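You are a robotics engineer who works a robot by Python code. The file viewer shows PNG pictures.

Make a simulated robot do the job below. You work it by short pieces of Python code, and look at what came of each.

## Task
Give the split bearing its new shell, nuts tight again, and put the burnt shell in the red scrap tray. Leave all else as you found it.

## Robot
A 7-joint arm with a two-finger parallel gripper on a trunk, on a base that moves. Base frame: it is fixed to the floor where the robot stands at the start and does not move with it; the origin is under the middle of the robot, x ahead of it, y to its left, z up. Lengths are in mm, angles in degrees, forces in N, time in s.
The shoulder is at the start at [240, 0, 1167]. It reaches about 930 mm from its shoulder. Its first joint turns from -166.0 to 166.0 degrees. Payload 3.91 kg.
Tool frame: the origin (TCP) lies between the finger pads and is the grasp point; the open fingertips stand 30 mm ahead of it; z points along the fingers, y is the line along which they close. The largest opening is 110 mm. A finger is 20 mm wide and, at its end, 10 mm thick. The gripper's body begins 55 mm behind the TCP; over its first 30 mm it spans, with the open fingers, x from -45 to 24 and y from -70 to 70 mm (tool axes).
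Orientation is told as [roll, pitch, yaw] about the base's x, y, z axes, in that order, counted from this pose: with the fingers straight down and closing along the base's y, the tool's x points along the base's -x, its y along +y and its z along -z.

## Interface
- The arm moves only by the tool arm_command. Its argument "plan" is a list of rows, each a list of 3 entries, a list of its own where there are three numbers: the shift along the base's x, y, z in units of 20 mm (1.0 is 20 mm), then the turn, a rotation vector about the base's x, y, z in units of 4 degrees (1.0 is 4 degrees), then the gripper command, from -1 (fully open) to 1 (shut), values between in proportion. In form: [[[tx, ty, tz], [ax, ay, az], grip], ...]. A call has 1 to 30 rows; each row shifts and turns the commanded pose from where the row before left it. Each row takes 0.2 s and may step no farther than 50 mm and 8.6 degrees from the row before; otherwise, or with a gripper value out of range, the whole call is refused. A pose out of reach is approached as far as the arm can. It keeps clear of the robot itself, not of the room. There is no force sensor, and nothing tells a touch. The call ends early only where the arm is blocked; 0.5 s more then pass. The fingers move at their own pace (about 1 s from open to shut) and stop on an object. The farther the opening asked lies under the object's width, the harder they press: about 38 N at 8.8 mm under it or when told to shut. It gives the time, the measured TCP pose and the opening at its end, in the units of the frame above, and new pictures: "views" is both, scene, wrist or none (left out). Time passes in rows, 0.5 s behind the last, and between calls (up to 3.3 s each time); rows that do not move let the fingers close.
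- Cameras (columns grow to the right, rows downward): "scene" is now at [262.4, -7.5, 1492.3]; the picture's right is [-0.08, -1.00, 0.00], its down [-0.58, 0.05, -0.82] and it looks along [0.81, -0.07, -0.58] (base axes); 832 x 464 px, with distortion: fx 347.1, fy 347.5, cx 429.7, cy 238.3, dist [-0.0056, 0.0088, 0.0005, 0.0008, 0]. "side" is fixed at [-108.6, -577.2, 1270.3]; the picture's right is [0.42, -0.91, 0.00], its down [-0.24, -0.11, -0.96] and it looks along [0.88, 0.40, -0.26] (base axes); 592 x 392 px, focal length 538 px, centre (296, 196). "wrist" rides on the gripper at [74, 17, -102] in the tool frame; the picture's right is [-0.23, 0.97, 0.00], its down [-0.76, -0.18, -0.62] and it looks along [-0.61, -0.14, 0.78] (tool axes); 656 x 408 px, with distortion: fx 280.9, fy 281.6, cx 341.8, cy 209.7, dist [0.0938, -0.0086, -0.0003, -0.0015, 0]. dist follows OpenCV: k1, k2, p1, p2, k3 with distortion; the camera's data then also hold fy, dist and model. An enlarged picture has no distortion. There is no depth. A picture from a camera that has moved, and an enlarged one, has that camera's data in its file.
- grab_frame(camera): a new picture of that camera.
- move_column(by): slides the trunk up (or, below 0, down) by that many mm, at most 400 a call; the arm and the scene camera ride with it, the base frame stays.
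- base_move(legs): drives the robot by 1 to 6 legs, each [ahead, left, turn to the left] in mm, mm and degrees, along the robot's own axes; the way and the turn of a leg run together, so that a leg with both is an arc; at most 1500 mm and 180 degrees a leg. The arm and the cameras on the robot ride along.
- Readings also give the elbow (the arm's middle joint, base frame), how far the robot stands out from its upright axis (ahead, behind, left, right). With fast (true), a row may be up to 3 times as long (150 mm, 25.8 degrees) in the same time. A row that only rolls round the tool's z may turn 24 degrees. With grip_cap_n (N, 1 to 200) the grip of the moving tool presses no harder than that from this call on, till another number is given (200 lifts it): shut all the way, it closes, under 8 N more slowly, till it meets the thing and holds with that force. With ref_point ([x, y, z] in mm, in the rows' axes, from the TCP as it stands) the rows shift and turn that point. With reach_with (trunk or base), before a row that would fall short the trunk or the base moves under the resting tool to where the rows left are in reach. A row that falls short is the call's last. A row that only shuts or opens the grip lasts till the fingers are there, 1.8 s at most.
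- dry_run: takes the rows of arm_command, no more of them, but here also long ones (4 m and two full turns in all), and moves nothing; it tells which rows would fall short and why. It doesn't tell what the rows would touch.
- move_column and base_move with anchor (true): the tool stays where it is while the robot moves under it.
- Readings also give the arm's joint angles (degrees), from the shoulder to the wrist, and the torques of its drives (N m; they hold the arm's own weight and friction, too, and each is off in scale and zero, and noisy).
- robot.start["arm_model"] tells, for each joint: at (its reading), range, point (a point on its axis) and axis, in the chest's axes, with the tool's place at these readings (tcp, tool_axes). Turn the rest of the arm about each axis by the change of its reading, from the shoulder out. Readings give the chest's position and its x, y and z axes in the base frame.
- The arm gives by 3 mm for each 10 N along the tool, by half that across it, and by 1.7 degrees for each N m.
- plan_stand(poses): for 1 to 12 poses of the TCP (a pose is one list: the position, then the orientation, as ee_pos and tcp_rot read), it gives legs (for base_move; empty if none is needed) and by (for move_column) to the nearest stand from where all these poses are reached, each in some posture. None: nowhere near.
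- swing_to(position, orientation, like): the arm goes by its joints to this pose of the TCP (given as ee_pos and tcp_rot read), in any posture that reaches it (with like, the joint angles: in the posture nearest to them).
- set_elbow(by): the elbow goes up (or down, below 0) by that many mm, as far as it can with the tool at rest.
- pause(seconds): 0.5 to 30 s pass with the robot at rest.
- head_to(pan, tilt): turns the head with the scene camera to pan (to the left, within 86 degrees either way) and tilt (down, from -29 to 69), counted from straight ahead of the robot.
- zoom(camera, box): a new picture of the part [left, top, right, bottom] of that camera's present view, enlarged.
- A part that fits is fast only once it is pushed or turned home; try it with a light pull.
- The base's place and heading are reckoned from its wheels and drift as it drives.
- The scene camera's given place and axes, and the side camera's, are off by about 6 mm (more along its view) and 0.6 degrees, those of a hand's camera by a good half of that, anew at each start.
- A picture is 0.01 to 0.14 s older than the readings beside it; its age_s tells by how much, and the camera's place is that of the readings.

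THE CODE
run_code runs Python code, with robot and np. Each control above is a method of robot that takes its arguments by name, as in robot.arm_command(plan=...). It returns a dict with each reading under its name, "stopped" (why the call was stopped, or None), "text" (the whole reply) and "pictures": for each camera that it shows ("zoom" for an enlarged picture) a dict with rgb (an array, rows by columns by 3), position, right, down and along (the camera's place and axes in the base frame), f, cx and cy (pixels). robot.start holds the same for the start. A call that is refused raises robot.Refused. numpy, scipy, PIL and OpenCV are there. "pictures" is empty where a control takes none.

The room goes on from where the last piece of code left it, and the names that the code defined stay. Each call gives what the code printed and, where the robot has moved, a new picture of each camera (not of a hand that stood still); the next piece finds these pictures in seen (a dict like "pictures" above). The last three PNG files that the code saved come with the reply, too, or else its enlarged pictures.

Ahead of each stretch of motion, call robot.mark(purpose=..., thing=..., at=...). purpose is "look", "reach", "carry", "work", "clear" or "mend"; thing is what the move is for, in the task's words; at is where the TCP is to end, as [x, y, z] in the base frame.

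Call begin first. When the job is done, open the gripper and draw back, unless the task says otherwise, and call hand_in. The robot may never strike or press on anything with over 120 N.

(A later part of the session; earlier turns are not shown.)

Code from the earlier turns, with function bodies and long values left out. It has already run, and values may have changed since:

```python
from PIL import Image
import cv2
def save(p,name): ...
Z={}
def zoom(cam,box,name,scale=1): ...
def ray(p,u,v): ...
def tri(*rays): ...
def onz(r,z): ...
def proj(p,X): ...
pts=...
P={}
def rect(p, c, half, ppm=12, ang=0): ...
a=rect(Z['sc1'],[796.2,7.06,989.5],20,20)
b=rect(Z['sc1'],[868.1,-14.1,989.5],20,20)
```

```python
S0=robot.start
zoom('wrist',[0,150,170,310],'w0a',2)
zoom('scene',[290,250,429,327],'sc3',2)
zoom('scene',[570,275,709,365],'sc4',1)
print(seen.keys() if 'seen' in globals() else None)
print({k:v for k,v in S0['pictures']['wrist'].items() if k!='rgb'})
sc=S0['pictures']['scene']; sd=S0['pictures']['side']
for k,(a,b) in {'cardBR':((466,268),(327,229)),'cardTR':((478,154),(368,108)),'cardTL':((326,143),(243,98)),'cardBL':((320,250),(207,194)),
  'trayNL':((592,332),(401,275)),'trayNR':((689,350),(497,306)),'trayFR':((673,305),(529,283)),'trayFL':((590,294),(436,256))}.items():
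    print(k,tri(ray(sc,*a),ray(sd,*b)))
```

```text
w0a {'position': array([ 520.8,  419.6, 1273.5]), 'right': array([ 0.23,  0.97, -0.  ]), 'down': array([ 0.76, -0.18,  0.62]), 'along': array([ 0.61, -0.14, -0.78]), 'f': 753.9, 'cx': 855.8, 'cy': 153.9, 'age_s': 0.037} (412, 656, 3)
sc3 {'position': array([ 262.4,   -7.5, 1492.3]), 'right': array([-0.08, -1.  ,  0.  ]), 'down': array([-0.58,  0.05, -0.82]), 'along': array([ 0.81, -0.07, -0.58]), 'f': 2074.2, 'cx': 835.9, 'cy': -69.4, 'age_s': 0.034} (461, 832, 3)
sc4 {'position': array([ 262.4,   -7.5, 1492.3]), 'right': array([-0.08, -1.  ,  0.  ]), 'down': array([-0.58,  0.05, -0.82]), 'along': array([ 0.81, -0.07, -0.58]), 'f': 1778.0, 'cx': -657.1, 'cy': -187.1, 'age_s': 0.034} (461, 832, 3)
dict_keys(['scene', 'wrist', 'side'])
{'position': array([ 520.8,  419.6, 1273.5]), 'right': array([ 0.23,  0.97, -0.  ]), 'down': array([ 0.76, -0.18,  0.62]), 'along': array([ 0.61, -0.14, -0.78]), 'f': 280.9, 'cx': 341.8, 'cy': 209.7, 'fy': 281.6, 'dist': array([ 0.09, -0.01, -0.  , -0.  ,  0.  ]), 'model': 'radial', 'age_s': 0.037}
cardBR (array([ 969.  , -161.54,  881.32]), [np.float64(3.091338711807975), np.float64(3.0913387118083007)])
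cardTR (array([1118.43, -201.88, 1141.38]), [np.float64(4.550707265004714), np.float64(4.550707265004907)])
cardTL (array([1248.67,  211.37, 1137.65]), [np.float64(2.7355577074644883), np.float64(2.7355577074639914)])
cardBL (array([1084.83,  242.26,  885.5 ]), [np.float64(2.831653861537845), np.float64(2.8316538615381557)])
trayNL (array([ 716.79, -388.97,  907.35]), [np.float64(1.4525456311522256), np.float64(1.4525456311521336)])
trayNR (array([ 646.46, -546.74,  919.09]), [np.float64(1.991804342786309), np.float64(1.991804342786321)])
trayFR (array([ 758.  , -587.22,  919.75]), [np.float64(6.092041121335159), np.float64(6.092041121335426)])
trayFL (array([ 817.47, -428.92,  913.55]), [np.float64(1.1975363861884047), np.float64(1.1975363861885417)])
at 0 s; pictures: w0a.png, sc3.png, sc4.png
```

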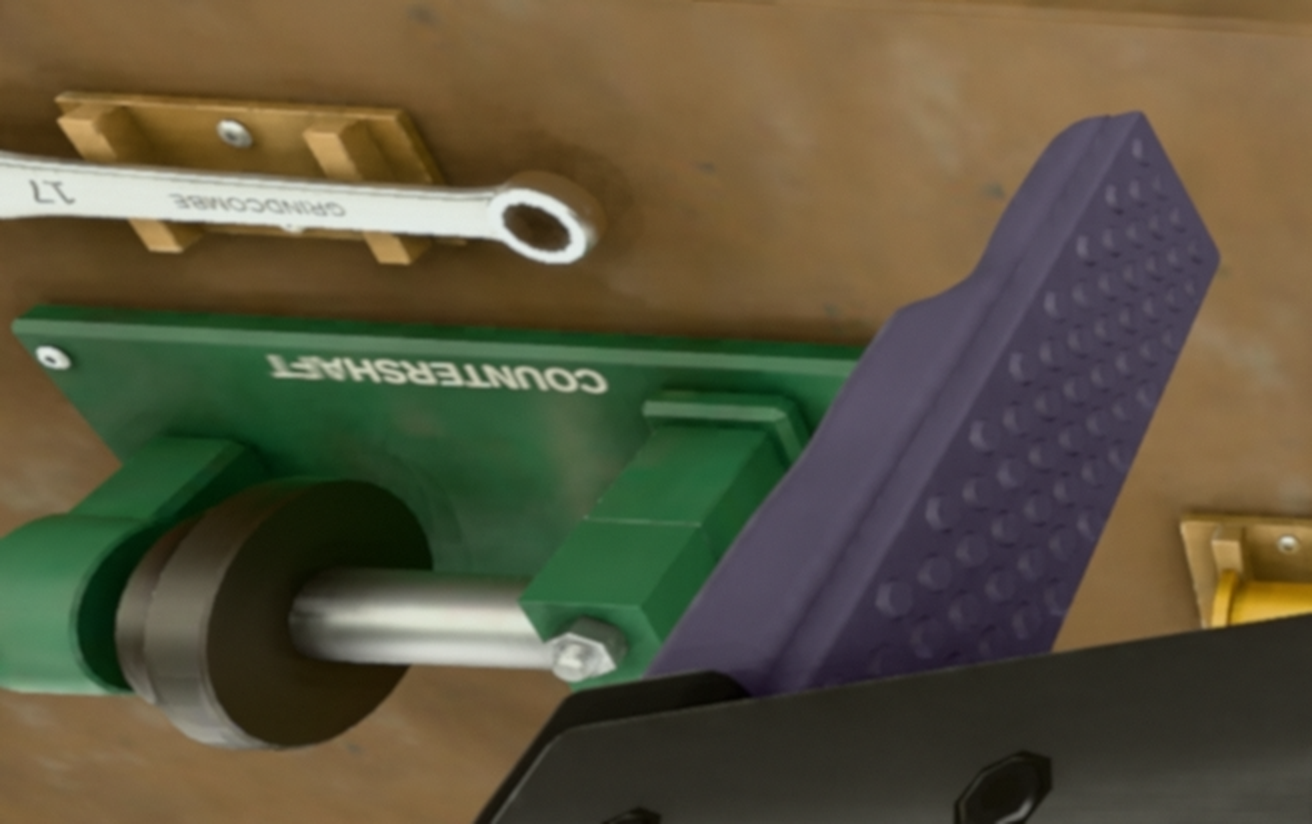

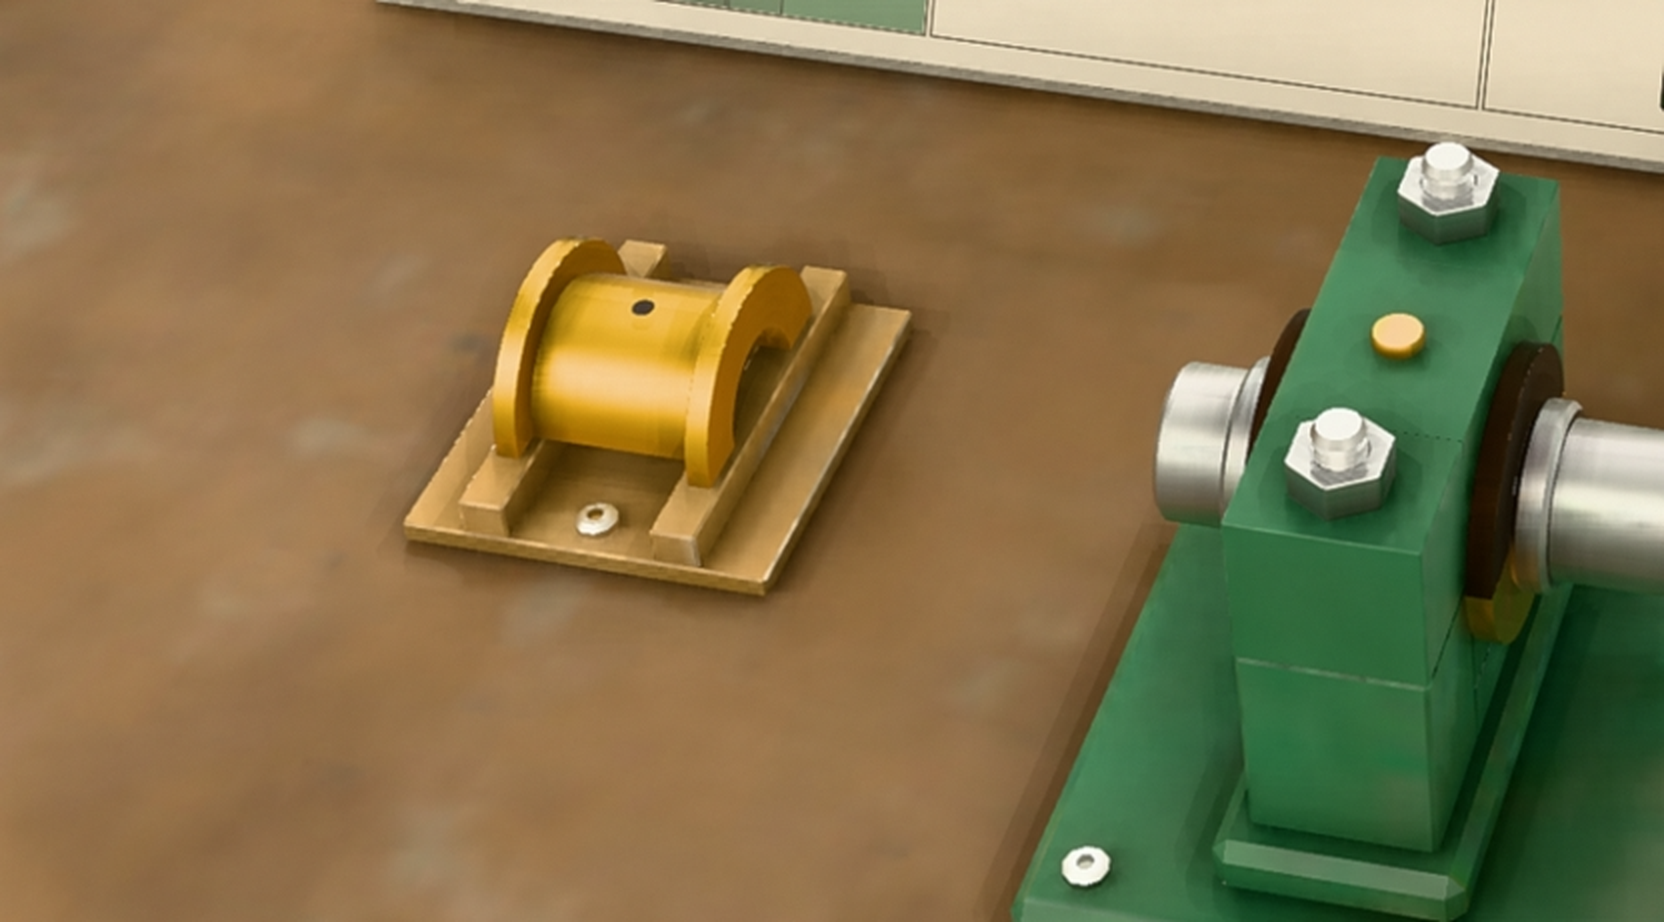

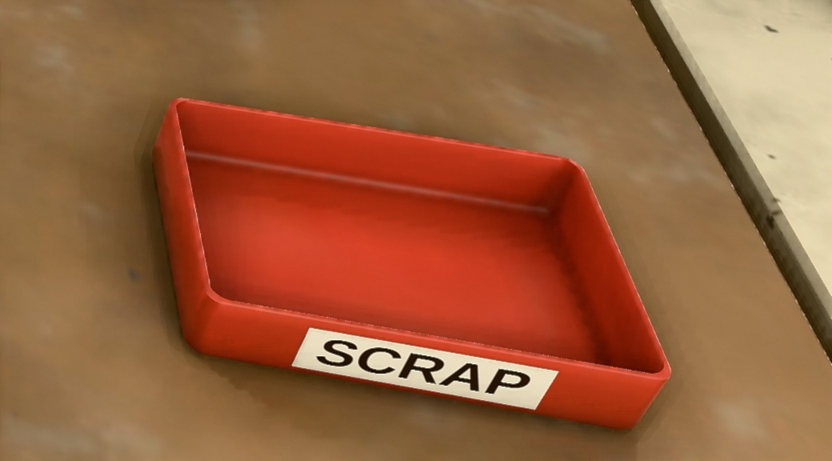

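```python
from scipy.spatial.transform import Rotation as Rot
for n,X,uv in [('ring',P['ring'],(537,225)),('studN',[796.23,7.06,995.05],(569,660)),('screw',P['screw'],(232,131))]:
    o,d=ray(Z['w0a'],uv[0]/2,uv[1]/2); X=np.array(X); print(n,(o+d*((X-o)@d))-X)
R0=np.diag([-1.,1,-1])
def RR(rpy): return Rot.from_euler('xyz',rpy,degrees=True).as_matrix()@R0
# fingertip corners in the scene zoom
Rt=RR(S0['tcp_rot']); T=np.array(S0['ee_pos'])
for c,uv in [((10,55,30),(330,851)),((-10,55,30),(412,769))]:
    X=T+Rt@np.array(c); o,d=ray(Z['scg'],uv[0]/2,uv[1]/2); print(c,proj(Z['scg'],X)*2,(o+d*((X-o)@d))-X)
for c,uv in [((10,-55,30),(1141,112)),((-10,-55,30),(1220,259))]:
    X=T+Rt@np.array(c); o,d=ray(Z['w0a'],uv[0]/2,uv[1]/2); print(c,proj(Z['w0a'],X)*2,(o+d*((X-o)@d))-X)
for k,(a,b) in {'shHole':((643,307),(432,267)),'shScrew':((597,516),(301,433)),'shPlateNR':((767,586),(398,495)),'shFlR':((712,487),(402,418)),'shFlL':((497,452),(256,372))}.items():
    x,e=tri(ray(Z['sc3'],a[0]/2,a[1]/2),ray(Z['sd3'],b[0]/2,b[1]/2)); P[k]=x; print(k,x,np.array(e))

class C: pass
cmd=C(); cmd.p=np.array(S0['ee_pos'],float); cmd.p=np.array([595.7,401.8,1172.0]); cmd.rpy=np.array([0.,0,0]); cmd.open=110.
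def g_of(o): return float(np.clip(1-o/55.,-1,1))
def rotm(rpy): return Rot.from_euler('xyz',rpy,degrees=True)
def rows_from(samples):
    # samples: list of (pos, rpy, opening)
    p=cmd.p.copy(); r=rotm(cmd.rpy); rows=[]
    for q,e,o in samples:
        r2=rotm(e); rv=(r2*r.inv()).as_rotvec(degrees=True)
        rows.append([list(map(float,(np.array(q)-p)/20)),list(map(float,rv/4)),g_of(o)])
        p=np.array(q,float); r=r2
    return rows
def seg(p0,e0,o0,p1,e1,o1,v=35,w=7,ease=True,n=None):
    p0,p1,e0,e1=[np.array(a,float) for a in (p0,p1,e0,e1)]
    k=1.35 if ease else 1
    if n is None: n=int(max(1,np.ceil(k*np.linalg.norm(p1-p0)/v),np.ceil(k*np.linalg.norm(e1-e0)/w)))
    out=[]
    for i in range(1,n+1):
        t=i/n; s=(0.4*t+0.6*(3*t*t-2*t**3)) if ease else t
        out.append((p0+(p1-p0)*s,e0+(e1-e0)*s,o0+(o1-o0)*t))
    return out
LOG=[]
def run(samples,views='none',quiet=False,**kw):
    global last
    for i in range(0,len(samples),30):
        ch=samples[i:i+30]
        r=robot.arm_command(plan=rows_from(ch),views=views,**kw)
        cmd.p=np.array(ch[-1][0],float); cmd.rpy=np.array(ch[-1][1],float); cmd.open=ch[-1][2]
        last=r
        err=np.array(r['ee_pos'])-cmd.p; er=(rotm(r['tcp_rot'])*rotm(cmd.rpy).inv()).as_rotvec(degrees=True)
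        LOG.append((cmd.p.copy(),cmd.rpy.copy(),cmd.open,{k:v for k,v in r.items() if k!='pictures'}))
        if not quiet: print('t',r['time'],'cmd',cmd.p,cmd.rpy,'err',err,er,'open',r['opening'],'j7',r['joint angles'][6],'tq',r['joint torques'])
        if r['stopped']:
            print('STOPPED',r['text']); raise RuntimeError('stopped')
    return r
def go(p=None,e=None,o=None,v=35,w=7,ease=True,n=None,**kw):
    p=cmd.p if p is None else p; e=cmd.rpy if e is None else e; o=cmd.open if o is None else o
    return run(seg(cmd.p,cmd.rpy,cmd.open,p,e,o,v,w,ease,n),**kw)
def hv(a): a=np.radians(a); return np.array([np.cos(a),np.sin(a),0.])
s=seg(cmd.p,cmd.rpy,110,[675,-68,1000],[0,0,-106.6],45)
print(len(s)); print(robot.dry_run(plan=rows_from(s))['text'])
```

```text
ring [-1.05  3.92 -4.77]
studN [-3.22  1.96 -5.91]
screw [-0.83  4.35 -5.75]
(10, 55, 30) [312.56 847.72] [ 0.44 -1.57 -1.65]
(-10, 55, 30) [403.33 760.45] [-0.61 -0.91 -1.79]
(10, -55, 30) [1156.68  117.39] [-1.02 -1.17  0.16]
(-10, -55, 30) [1238.76  270.49] [-1.75 -1.48 -0.27]
shHole [932.83 154.31 912.64] [0.54 0.54]
shScrew [898.55 163.51 885.98] [0.31 0.31]
shPlateNR [878.4  126.9  883.56] [0.75 0.75]
shFlR [898.83 139.2  892.15] [0.4 0.4]
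shFlL [913.42 184.97 891.82] [0.51 0.51]
21
every row is in reach
at 0 s; pictures: scene, wrist, side
```

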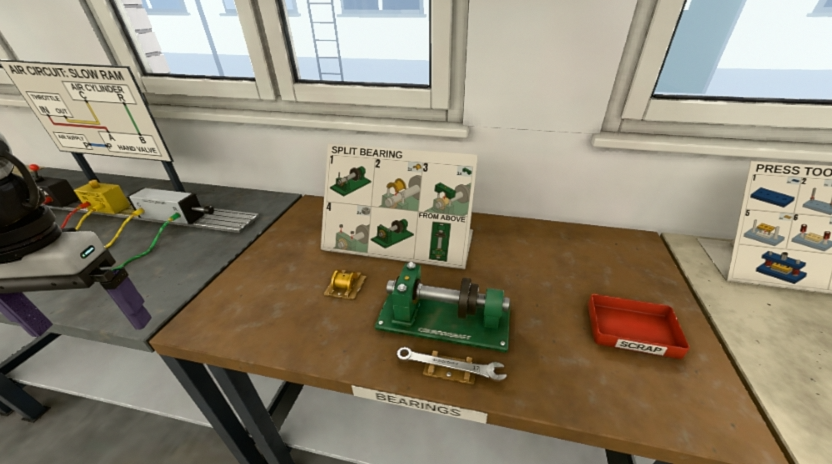

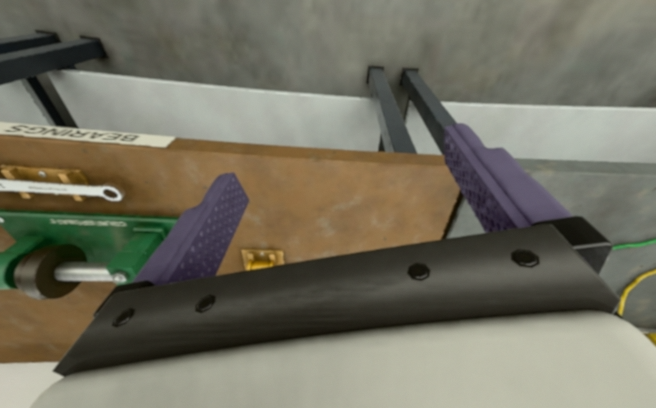

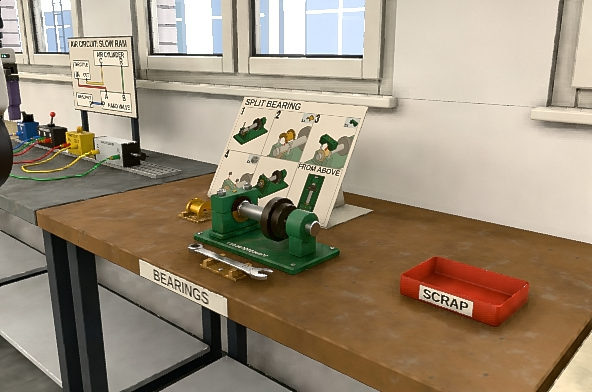

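```python
robot.mark(purpose='reach',thing='spanner',at=[675,-69,921])
r=go([675,-69.4,965],[0,0,-106.8],40)
print(r['text'])
def box_at(cam,X,k=6):
    p=robot.grab_frame(camera=cam)['pictures'][cam]
    d=np.array(X)-p['position']; x=(d@p['right'])/(d@p['along']); y=(d@p['down'])/(d@p['along'])
    if 'dist' in p:
        k1,k2=p['dist'][:2]; r2=x*x+y*y; s=1+k1*r2+k2*r2*r2; x*=s;y*=s
    u=p['cx']+p['f']*x; v=p['cy']+p['f']*y
    H,W=p['rgb'].shape[:2]; w=W/k;h=H/k
    l=np.clip(u-w/2,0,W-w); t=np.clip(v-h/2,0,H-h)
    return [int(round(l)),int(round(t)),int(round(l+w)),int(round(t+h))]
def look(cam,X,name,k=6,scale=2):
    r=robot.zoom(camera=cam,box=box_at(cam,X,k)); p=r['pictures']['zoom']; Z[name]=p
    p['ee']=np.array(last['ee_pos']); p['rot']=np.array(last['tcp_rot']); p['cmdp']=cmd.p.copy(); p['cmde']=cmd.rpy.copy(); p['open']=last['opening']
    im=Image.fromarray(p['rgb']); im=im.resize((int(im.width*scale),int(im.height*scale)),Image.LANCZOS); im.save(name+'.png')
    print(name,p['position'],p['f'],p['cx'],p['cy'])
    return p
look('scene',[675,-69,920],'a_sc'); look('side',[675,-69,920],'a_sd'); look('wrist',[675,-69,915],'a_w',2);
```

```text
t 4.7 cmd [675.  -69.4 965. ] [   0.     0.  -106.8] err [-1.2  0.4  1.3] [-0.1   0.03 -0.2 ] open 40.0 j7 40.1 tq [-0.9, 13.69, -7.52, 0.74, 0.05, 0.19, -0.07]
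time: 4.7
ee_pos: [673.8, -69.0, 966.3]
tcp_rot: [0.0, -0.1, -107.0]
opening: 40.0
joint angles: [-49.1, 96.5, 93.4, 116.4, -94.4, -84.0, 40.1]
joint torques: [-0.9, 13.69, -7.52, 0.74, 0.05, 0.19, -0.07]
elbow: [500.9, 248.5, 1204.7]
joints allow a turn about the tool's z of: [130.0, -220.0]
trunk travel left (down, up): [-682.0, 0.0]
robot x, y, heading: [-0.4, -2.5, -0.1]
stands out: [735.0, 340.0, 340.0, 340.0]
chest position: [140.3, -1.8, 1165.5]
chest axes: [[1.0, 0.0, -0.0001], [0.0, 1.0, 0.0], [0.0001, 0.0, 1.0]]
head pan, tilt: [-4.6, 35.4]
a_sc [ 262.5   -7.4 1490.7] 2076.7 327.6 -464.3
a_sd [-108.6 -577.2 1270.3] 3198.4 732.5 -112.8
a_w [ 710.9   -4.8 1065.3] 578.9 324.8 331.8
at 5 s; pictures: scene, wrist, side, a_sc.png, a_sd.png, a_w.png
```

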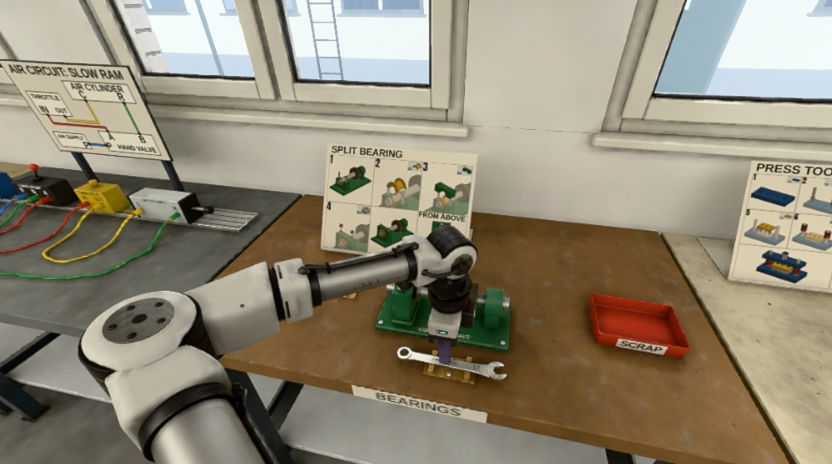

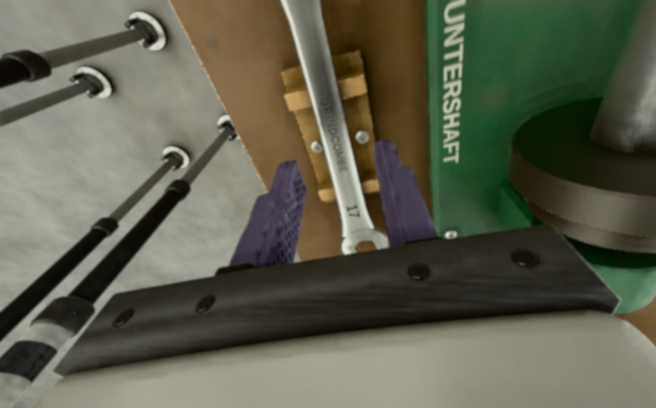

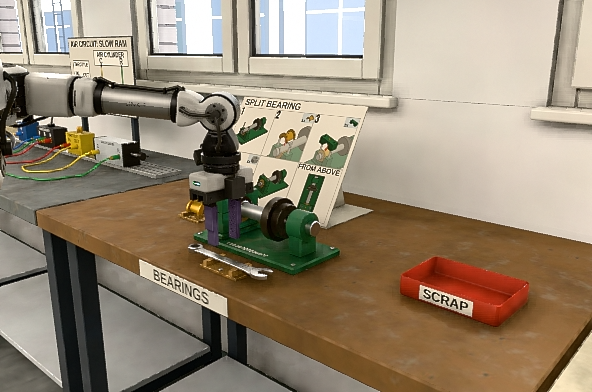

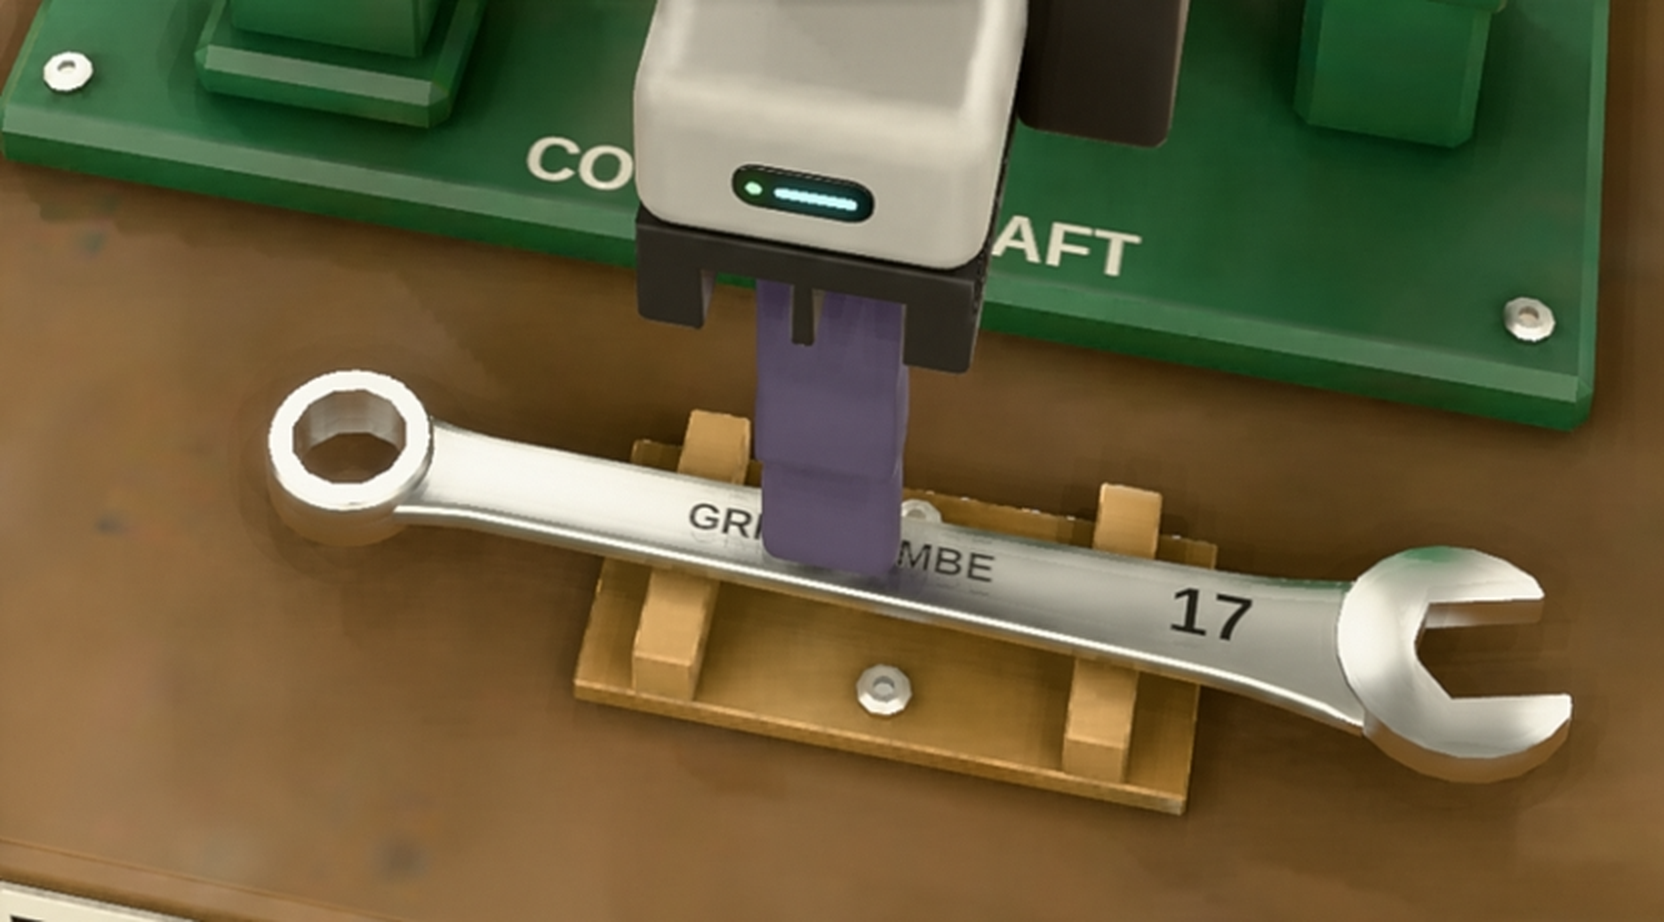

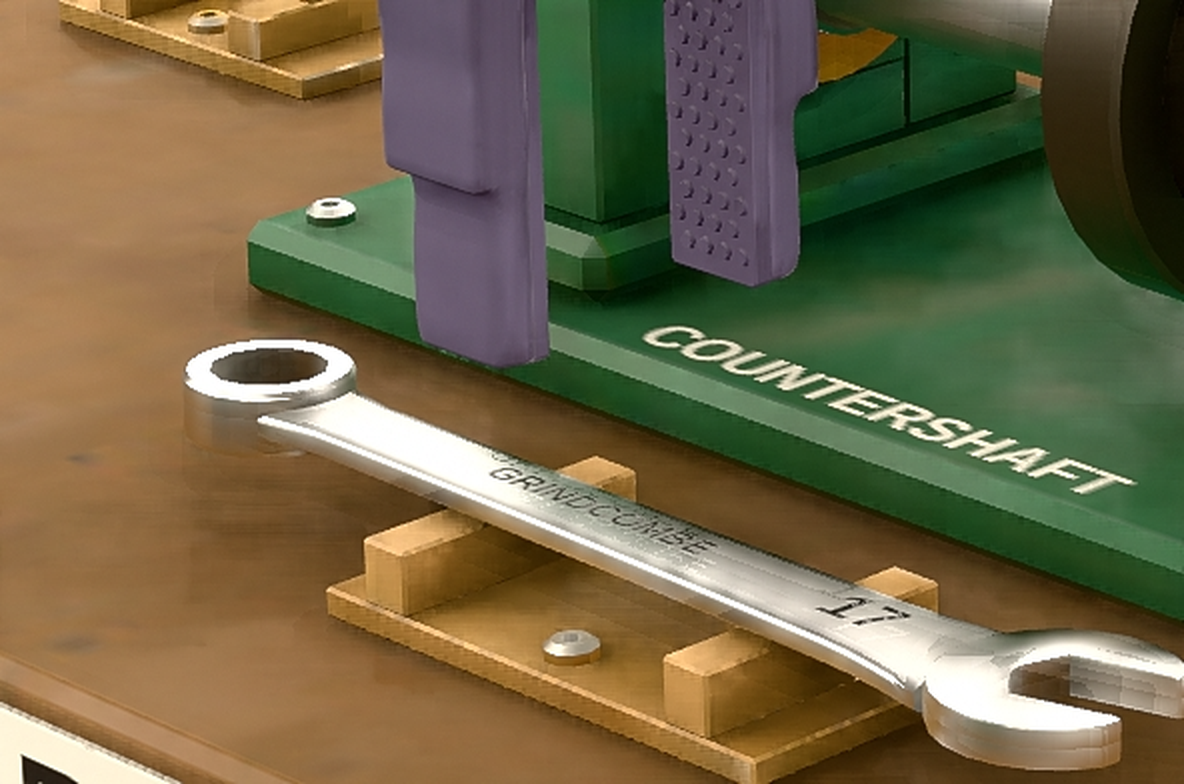

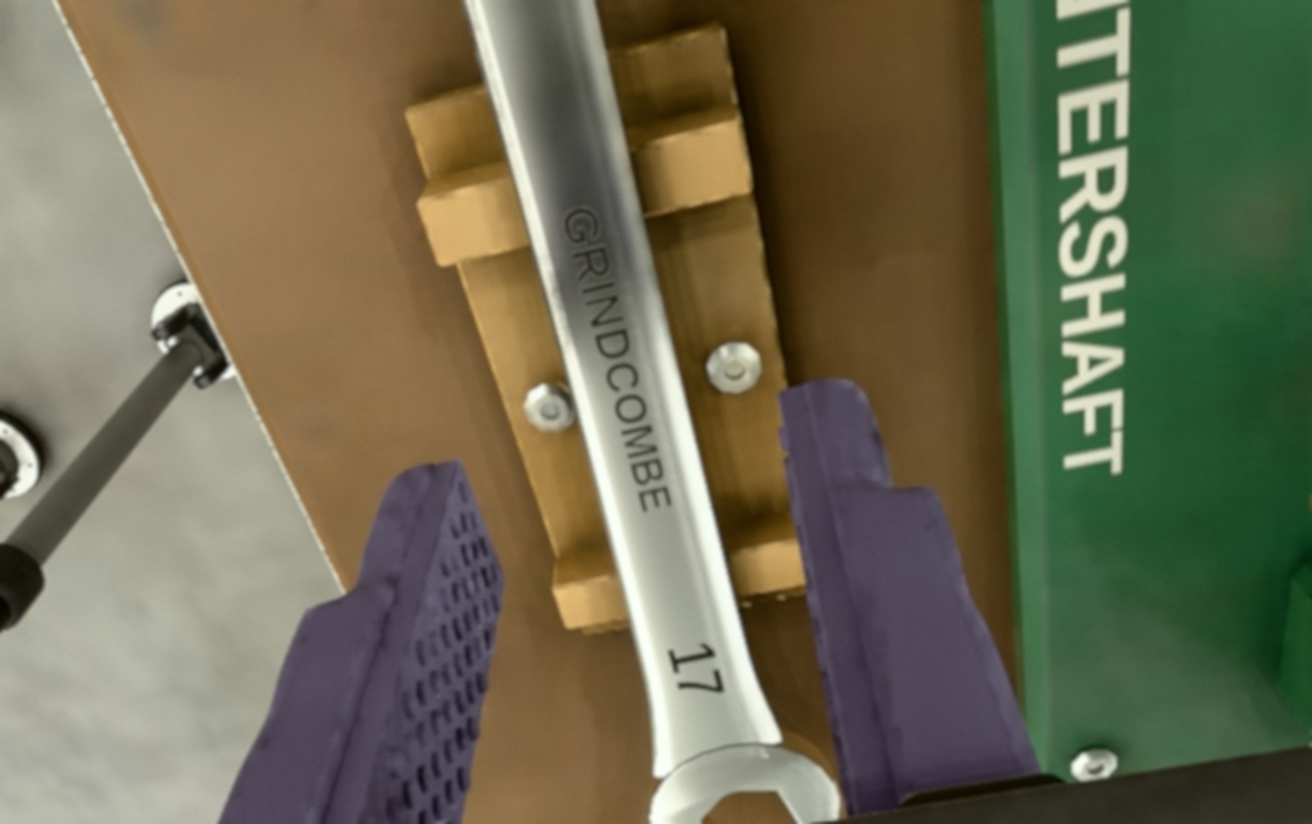

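```python
from scipy.optimize import least_squares
for n in ['sc1','sd1','sc2','sd2','sd3','sc3','scg','w0a','sc4']:
    Z[n]['ee']=np.array(S0['ee_pos']);Z[n]['rot']=np.array(S0['tcp_rot']);Z[n]['open']=110.;Z[n]['cmdp']=np.array([595.7,401.8,1172.0]);Z[n]['cmde']=np.zeros(3)
def camof(n):
    p=Z[n]
    if abs(p['position'][0]+108.6)<0.2: return 'side'
    if p['position'][0]<330 and p['position'][2]>1350: return 'scene'
    return 'wrist'
OBS=[]
def ob(img,**pts):
    for k,uv in pts.items(): OBS.append((img,k,np.array(uv,float)/2))
ob('sc1',studN=(801,402),studF=(910,131),oil=(860,306),capNL=(685,502),capNR=(882,531),capFR=(1020,156),capFL=(840,133),splitNL=(697,635),splitNR=(889,663),botNL=(712,799),botNR=(893,827),scrL=(547,839))
ob('sd1',studN=(315,222),studF=(627,148),oil=(476,246),capNL=(191,299),capNR=(326,334),capFR=(751,224),splitNL=(199,481),splitNR=(332,519),botNL=(208,715),botNR=(338,756),scrL=(69,739))
ob('sc2',ring=(231,335),jawA=(1423,497),jawB=(1450,594),rscr=(765,585),rail1a=(515,552),rail1b=(573,562),rail2a=(947,638),rail2b=(1007,647),plateR=(1063,695),plateL=(456,579),r1far=(630,318),r2far=(1041,391),scrR=(1408,213))
ob('sd2',ring=(163,246),jawA=(1081,556),jawB=(1012,600),rscr=(465,520),rail1a=(259,420),rail1b=(298,436),rail2a=(557,538),rail2b=(600,556),plateR=(648,643),plateL=(220,470),r1far=(527,354),r2far=(829,463),scrL=(223,86))
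ob('sc3',shHole=(643,307),shScrew=(597,516),shPlateNR=(767,586),shFlR=(712,487),shFlL=(497,452))
ob('sd3',shHole=(432,267),shScrew=(301,433),shPlateNR=(398,495),shFlR=(402,418),shFlL=(256,372))
ob('scg',Tpp=(330,851),Tmp=(412,769))
ob('w0a',Tpm=(1141,112),Tmm=(1220,259),ring=(537,225),studN=(569,660),rscr=(232,131),scrR=(50,357),capNR=(521,600),capNL=(638,611),shScrew=(1288,545))
ob('a_w',rscr=(548,411),scrR=(1095,766),rail1a=(418,200),rail1b=(440,266),r1far=(753,192),plateL=(407,108),rail2a=(553,587),rail2b=(566,629),Tpm=(459,461),Tmm=(505,580),Tpp=(780,393))
ob('a_sd',Tpp=(673,260),Tmp=(753,286),Tmm=(549,358),rscr=(571,638),ring=(270,365))
ob('a_sc',rscr=(884,688),ring=(349,438),scrR=(1528,317),scrL=(67,68),rail1a=(634,655),rail2b=(1126,750))
def Rc(p): return np.stack([p['right'],p['down'],p['along']],1)
def corr(p,cam,par,dpose=None):
    R=Rc(p); u,_,vt=np.linalg.svd(R); R=u@vt
    c=par[cam]; pos=p['position']+R@c[:3]; R=R@Rot.from_rotvec(c[3:6],degrees=True).as_matrix()
    if dpose is not None and cam=='wrist':
        D=Rot.from_rotvec(dpose[3:],degrees=True).as_matrix(); pos=p['ee']+dpose[:3]+D@(pos-p['ee']); R=D@R
    q=dict(p); q['position']=pos; q['right'],q['down'],q['along']=R[:,0],R[:,1],R[:,2]
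    return q
def BA(verbose=True):
    global PAR,PW,DP,TIP
    names=sorted({k for _,k,_ in OBS if k[0]!='T'})
    poses=sorted({tuple(Z[i]['ee']) for i,_,_ in OBS})
    X0=[]
    for n in names:
        rs=[ray(Z[i],*uv) for i,k,uv in OBS if k==n]
        X0.append(PW[n] if 'PW' in globals() and n in PW else (tri(*rs)[0] if len({camof(i) for i,k,_ in OBS if k==n})>1 else onz(rs[0],981)))
    X0=np.array(X0)
    def unpack(x):
        par={'scene':x[0:6],'side':x[6:12],'wrist':x[12:18]}; tip=x[18:21]
        dp={k:x[21+6*i:27+6*i] for i,k in enumerate(poses)}
        W=x[21+6*len(poses):].reshape(-1,3)
        return par,tip,dp,dict(zip(names,W))
    def res(x,det=False):
        par,tip,dp,W=unpack(x); out=[]; cams={}; info=[]
        for i,k,uv in OBS:
            p=Z[i]; d=dp[tuple(p['ee'])]
            if i not in cams: cams[i]=corr(p,camof(i),par,d)
            if k[0]=='T':
                sx=1 if k[1]=='p' else -1; sy=1 if k[2]=='p' else -1
                X=p['ee']+d[:3]+Rot.from_rotvec(d[3:],degrees=True).as_matrix()@RR(p['rot'])@np.array([sx*(9.5+tip[0]),sy*(p['open']/2+tip[1]),30+tip[2]])
            else: X=W[k]
            e=proj(cams[i],X)-uv; out.append(e/1.0); info.append((i,k,e))
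        if det: return info
        out=list(np.concatenate(out))
        out+=list(par['scene']/[4,4,6,.5,.5,.5])+list(par['side']/[4,4,6,.5,.5,.5])+list(par['wrist']/[2.5,2.5,3.5,.3,.3,.3])+list(tip/[1,.5,.5])
        for d in dp.values(): out+=list(d/[.4,.4,.4,.08,.08,.08])
        out+=list((np.array(list(W.values()))-X0).ravel()/100)
        if 'capFL' in W: out.append((W['capFL'][2]-W['capFR'][2])/0.2)
        return np.array(out)
    x0=np.concatenate([np.zeros(21+6*len(poses)),X0.ravel()])
    s=least_squares(res,x0,loss='soft_l1',f_scale=2)
    PAR,TIP,DP,PW=unpack(s.x)
    if verbose:
        print(PAR,TIP); print(list(DP.values()))
        for i,k,e in res(s.x,True):
            if np.linalg.norm(e)>1.5: print('  res',i,k,e)
        for k,v in PW.items(): print(k,v)
def CZ(n):
    p=Z[n]; return corr(p,camof(n),PAR,DP.get(tuple(p['ee'])))
BA()
```

```text
{'scene': array([ 0.18, -1.44,  2.71, -0.15, -0.34,  0.08]), 'side': array([-3.  , -4.44, -3.93, -0.1 , -0.08, -0.25]), 'wrist': array([ 2.63, -0.67, -4.32, -0.13, -0.11, -0.51])} [-0.13  0.81  0.1 ]
[array([-0.21, -0.2 ,  0.06, -0.02,  0.02, -0.05]), array([ 0.21,  0.18, -0.1 , -0.01, -0.02, -0.02])]
  res w0a Tpm [3.11 7.25]
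  res w0a Tmm [1.   3.47]
  res w0a studN [-0.35  3.62]
  res w0a capNL [ 0.05 -3.72]
  res a_w Tpm [-0.5  -2.08]
  res a_w Tmm [-1.69 -2.64]
botNL [786.42  32.18 906.8 ]
botNR [776.92  -0.7  907.08]
capFL [882.97   3.41 983.11]
capFR [873.28 -30.61 983.11]
capNL [785.84  31.91 983.23]
capNR [776.42  -1.53 983.01]
jawA [ 653.66 -178.3   903.09]
jawB [ 635.13 -177.37  903.79]
oil [829.92   0.84 985.87]
plateL [661.94 -22.56 886.03]
plateR [ 633.98 -117.11  885.96]
r1far [701.36 -54.75 897.01]
r2far [ 681.47 -121.18  897.4 ]
rail1a [658.99 -32.07 896.96]
rail1b [656.22 -41.29 897.17]
rail2a [638.79 -98.79 897.07]
rail2b [ 636.02 -107.85  897.15]
ring [697.52  12.44 905.41]
rscr [654.76 -72.1  889.27]
scrL [787.88  63.16 897.17]
scrR [ 711.1  -190.49  898.29]
shFlL [911.39 189.56 893.09]
shFlR [896.89 143.78 893.51]
shHole [930.46 158.77 914.18]
shPlateNR [876.69 131.53 884.85]
shScrew [896.99 168.3  887.06]
splitNL [786.1   32.02 950.02]
splitNR [776.2   -1.61 950.4 ]
studF [865.37  -9.81 996.98]
studN [793.79  11.28 997.1 ]
at 5 s; pictures: none, as the robot has not moved
```

```python
def grid(im,ppm,step=5,col=(255,0,0)):
    im=im.copy(); H,W=im.shape[:2]; ov=im.copy()
    for k in range(-40,41):
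        x=int(round(W/2+k*step*ppm)); y=int(round(H/2+k*step*ppm))
        c=(0,255,255) if k==0 else col
        cv2.line(ov,(x,0),(x,H),c,1); cv2.line(ov,(0,y),(W,y),c,1)
    return cv2.addWeighted(ov,0.45,im,0.55,0)
c=[674.8,-64.5,901.5]
a=grid(rect(CZ('a_w'),c,(20,125),6,-16.5),6); b=grid(rect(CZ('sc2'),c,(20,125),6,-16.5),6); d=grid(rect(CZ('sc2'),[674.8,-64.5,903.4],(25,125),6,-16.5),6)
Image.fromarray(np.vstack([a,b,d])).save('r1.png')
```

```text
at 5 s; pictures: r1.png
```

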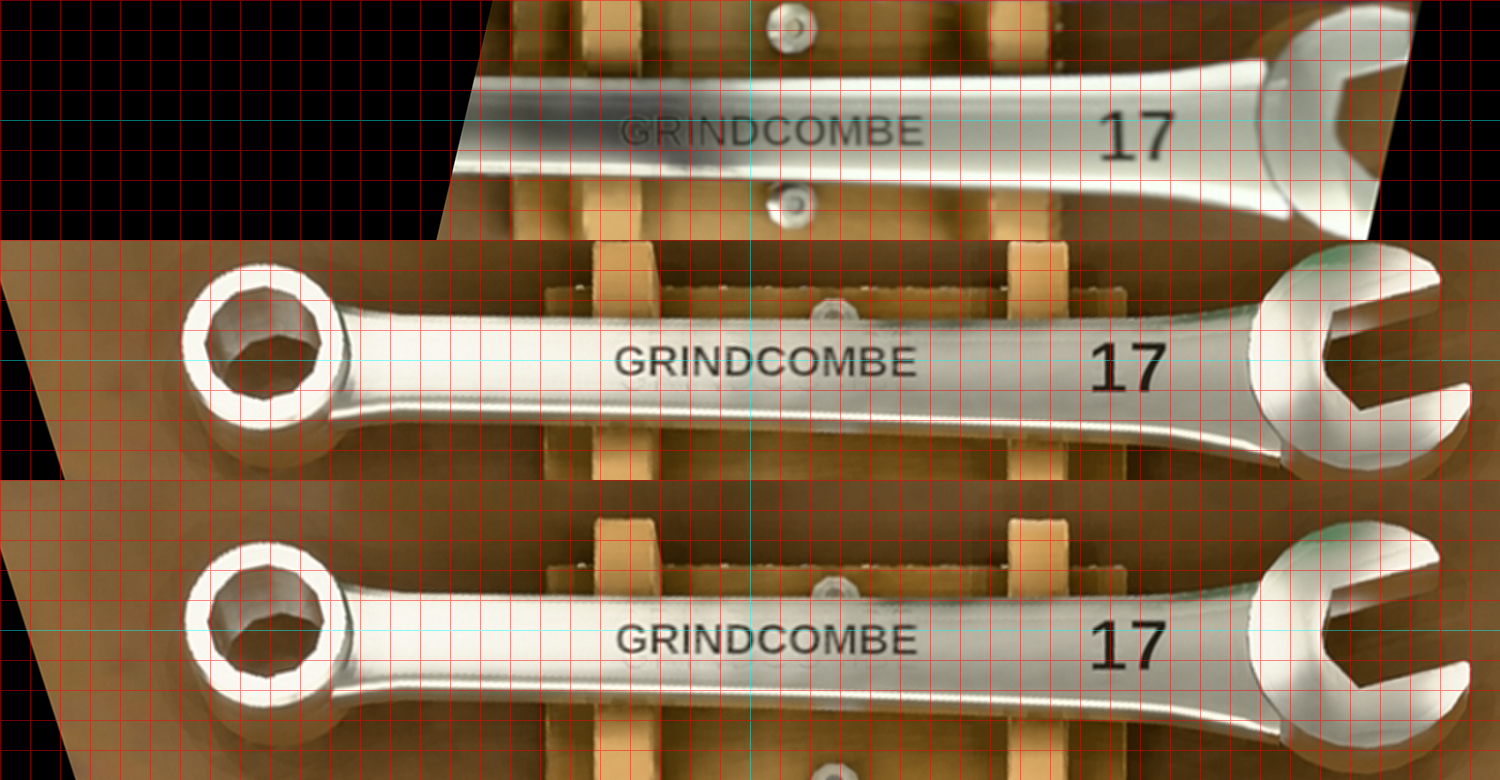

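```python
off=np.array([-1.0,0.4,1.0])
GS=np.array([673.9,-64.2,922.5]); YS=-107.3
robot.mark(purpose='reach',thing='spanner',at=list(GS))
s=seg(cmd.p,cmd.rpy,40,GS-off+[0,0,20],[0,0,YS+0.15],34,n=2,ease=False)
s+=seg(s[-1][0],s[-1][1],34,GS-off,[0,0,YS+0.15],34,n=3)
r=run(s)
r=go(o=0,n=1)
look('scene',GS+[0,0,-20],'b_sc'); look('side',GS+[0,0,-20],'b_sd'); look('wrist',GS+[0,0,-20],'b_w',2);
```

```text
t 6.0 cmd [674.9 -64.6 921.5] [   0.      0.   -107.15] err [ 0.   0.6 -0.6] [-0.07  0.12  0.25] open 34.2 j7 40.2 tq [-0.84, 13.39, -6.84, 0.75, 0.09, 0.17, -0.03]
t 7.0 cmd [674.9 -64.6 921.5] [   0.      0.   -107.15] err [ 0.1  0.7 -0.8] [-0.07  0.12  0.25] open 16.7 j7 40.3 tq [-0.36, 13.93, -7.29, 1.0, 0.01, 0.09, -0.07]
b_sc [ 262.3   -7.5 1494.8] 2076.3 345.6 -505.8
b_sd [-108.6 -577.2 1270.3] 3247.6 754.3 -168.9
b_w [ 712.2    1.2 1021.9] 576.7 328.6 266.3
at 7 s; pictures: scene, wrist, side, b_sc.png, b_sd.png, b_w.png
```

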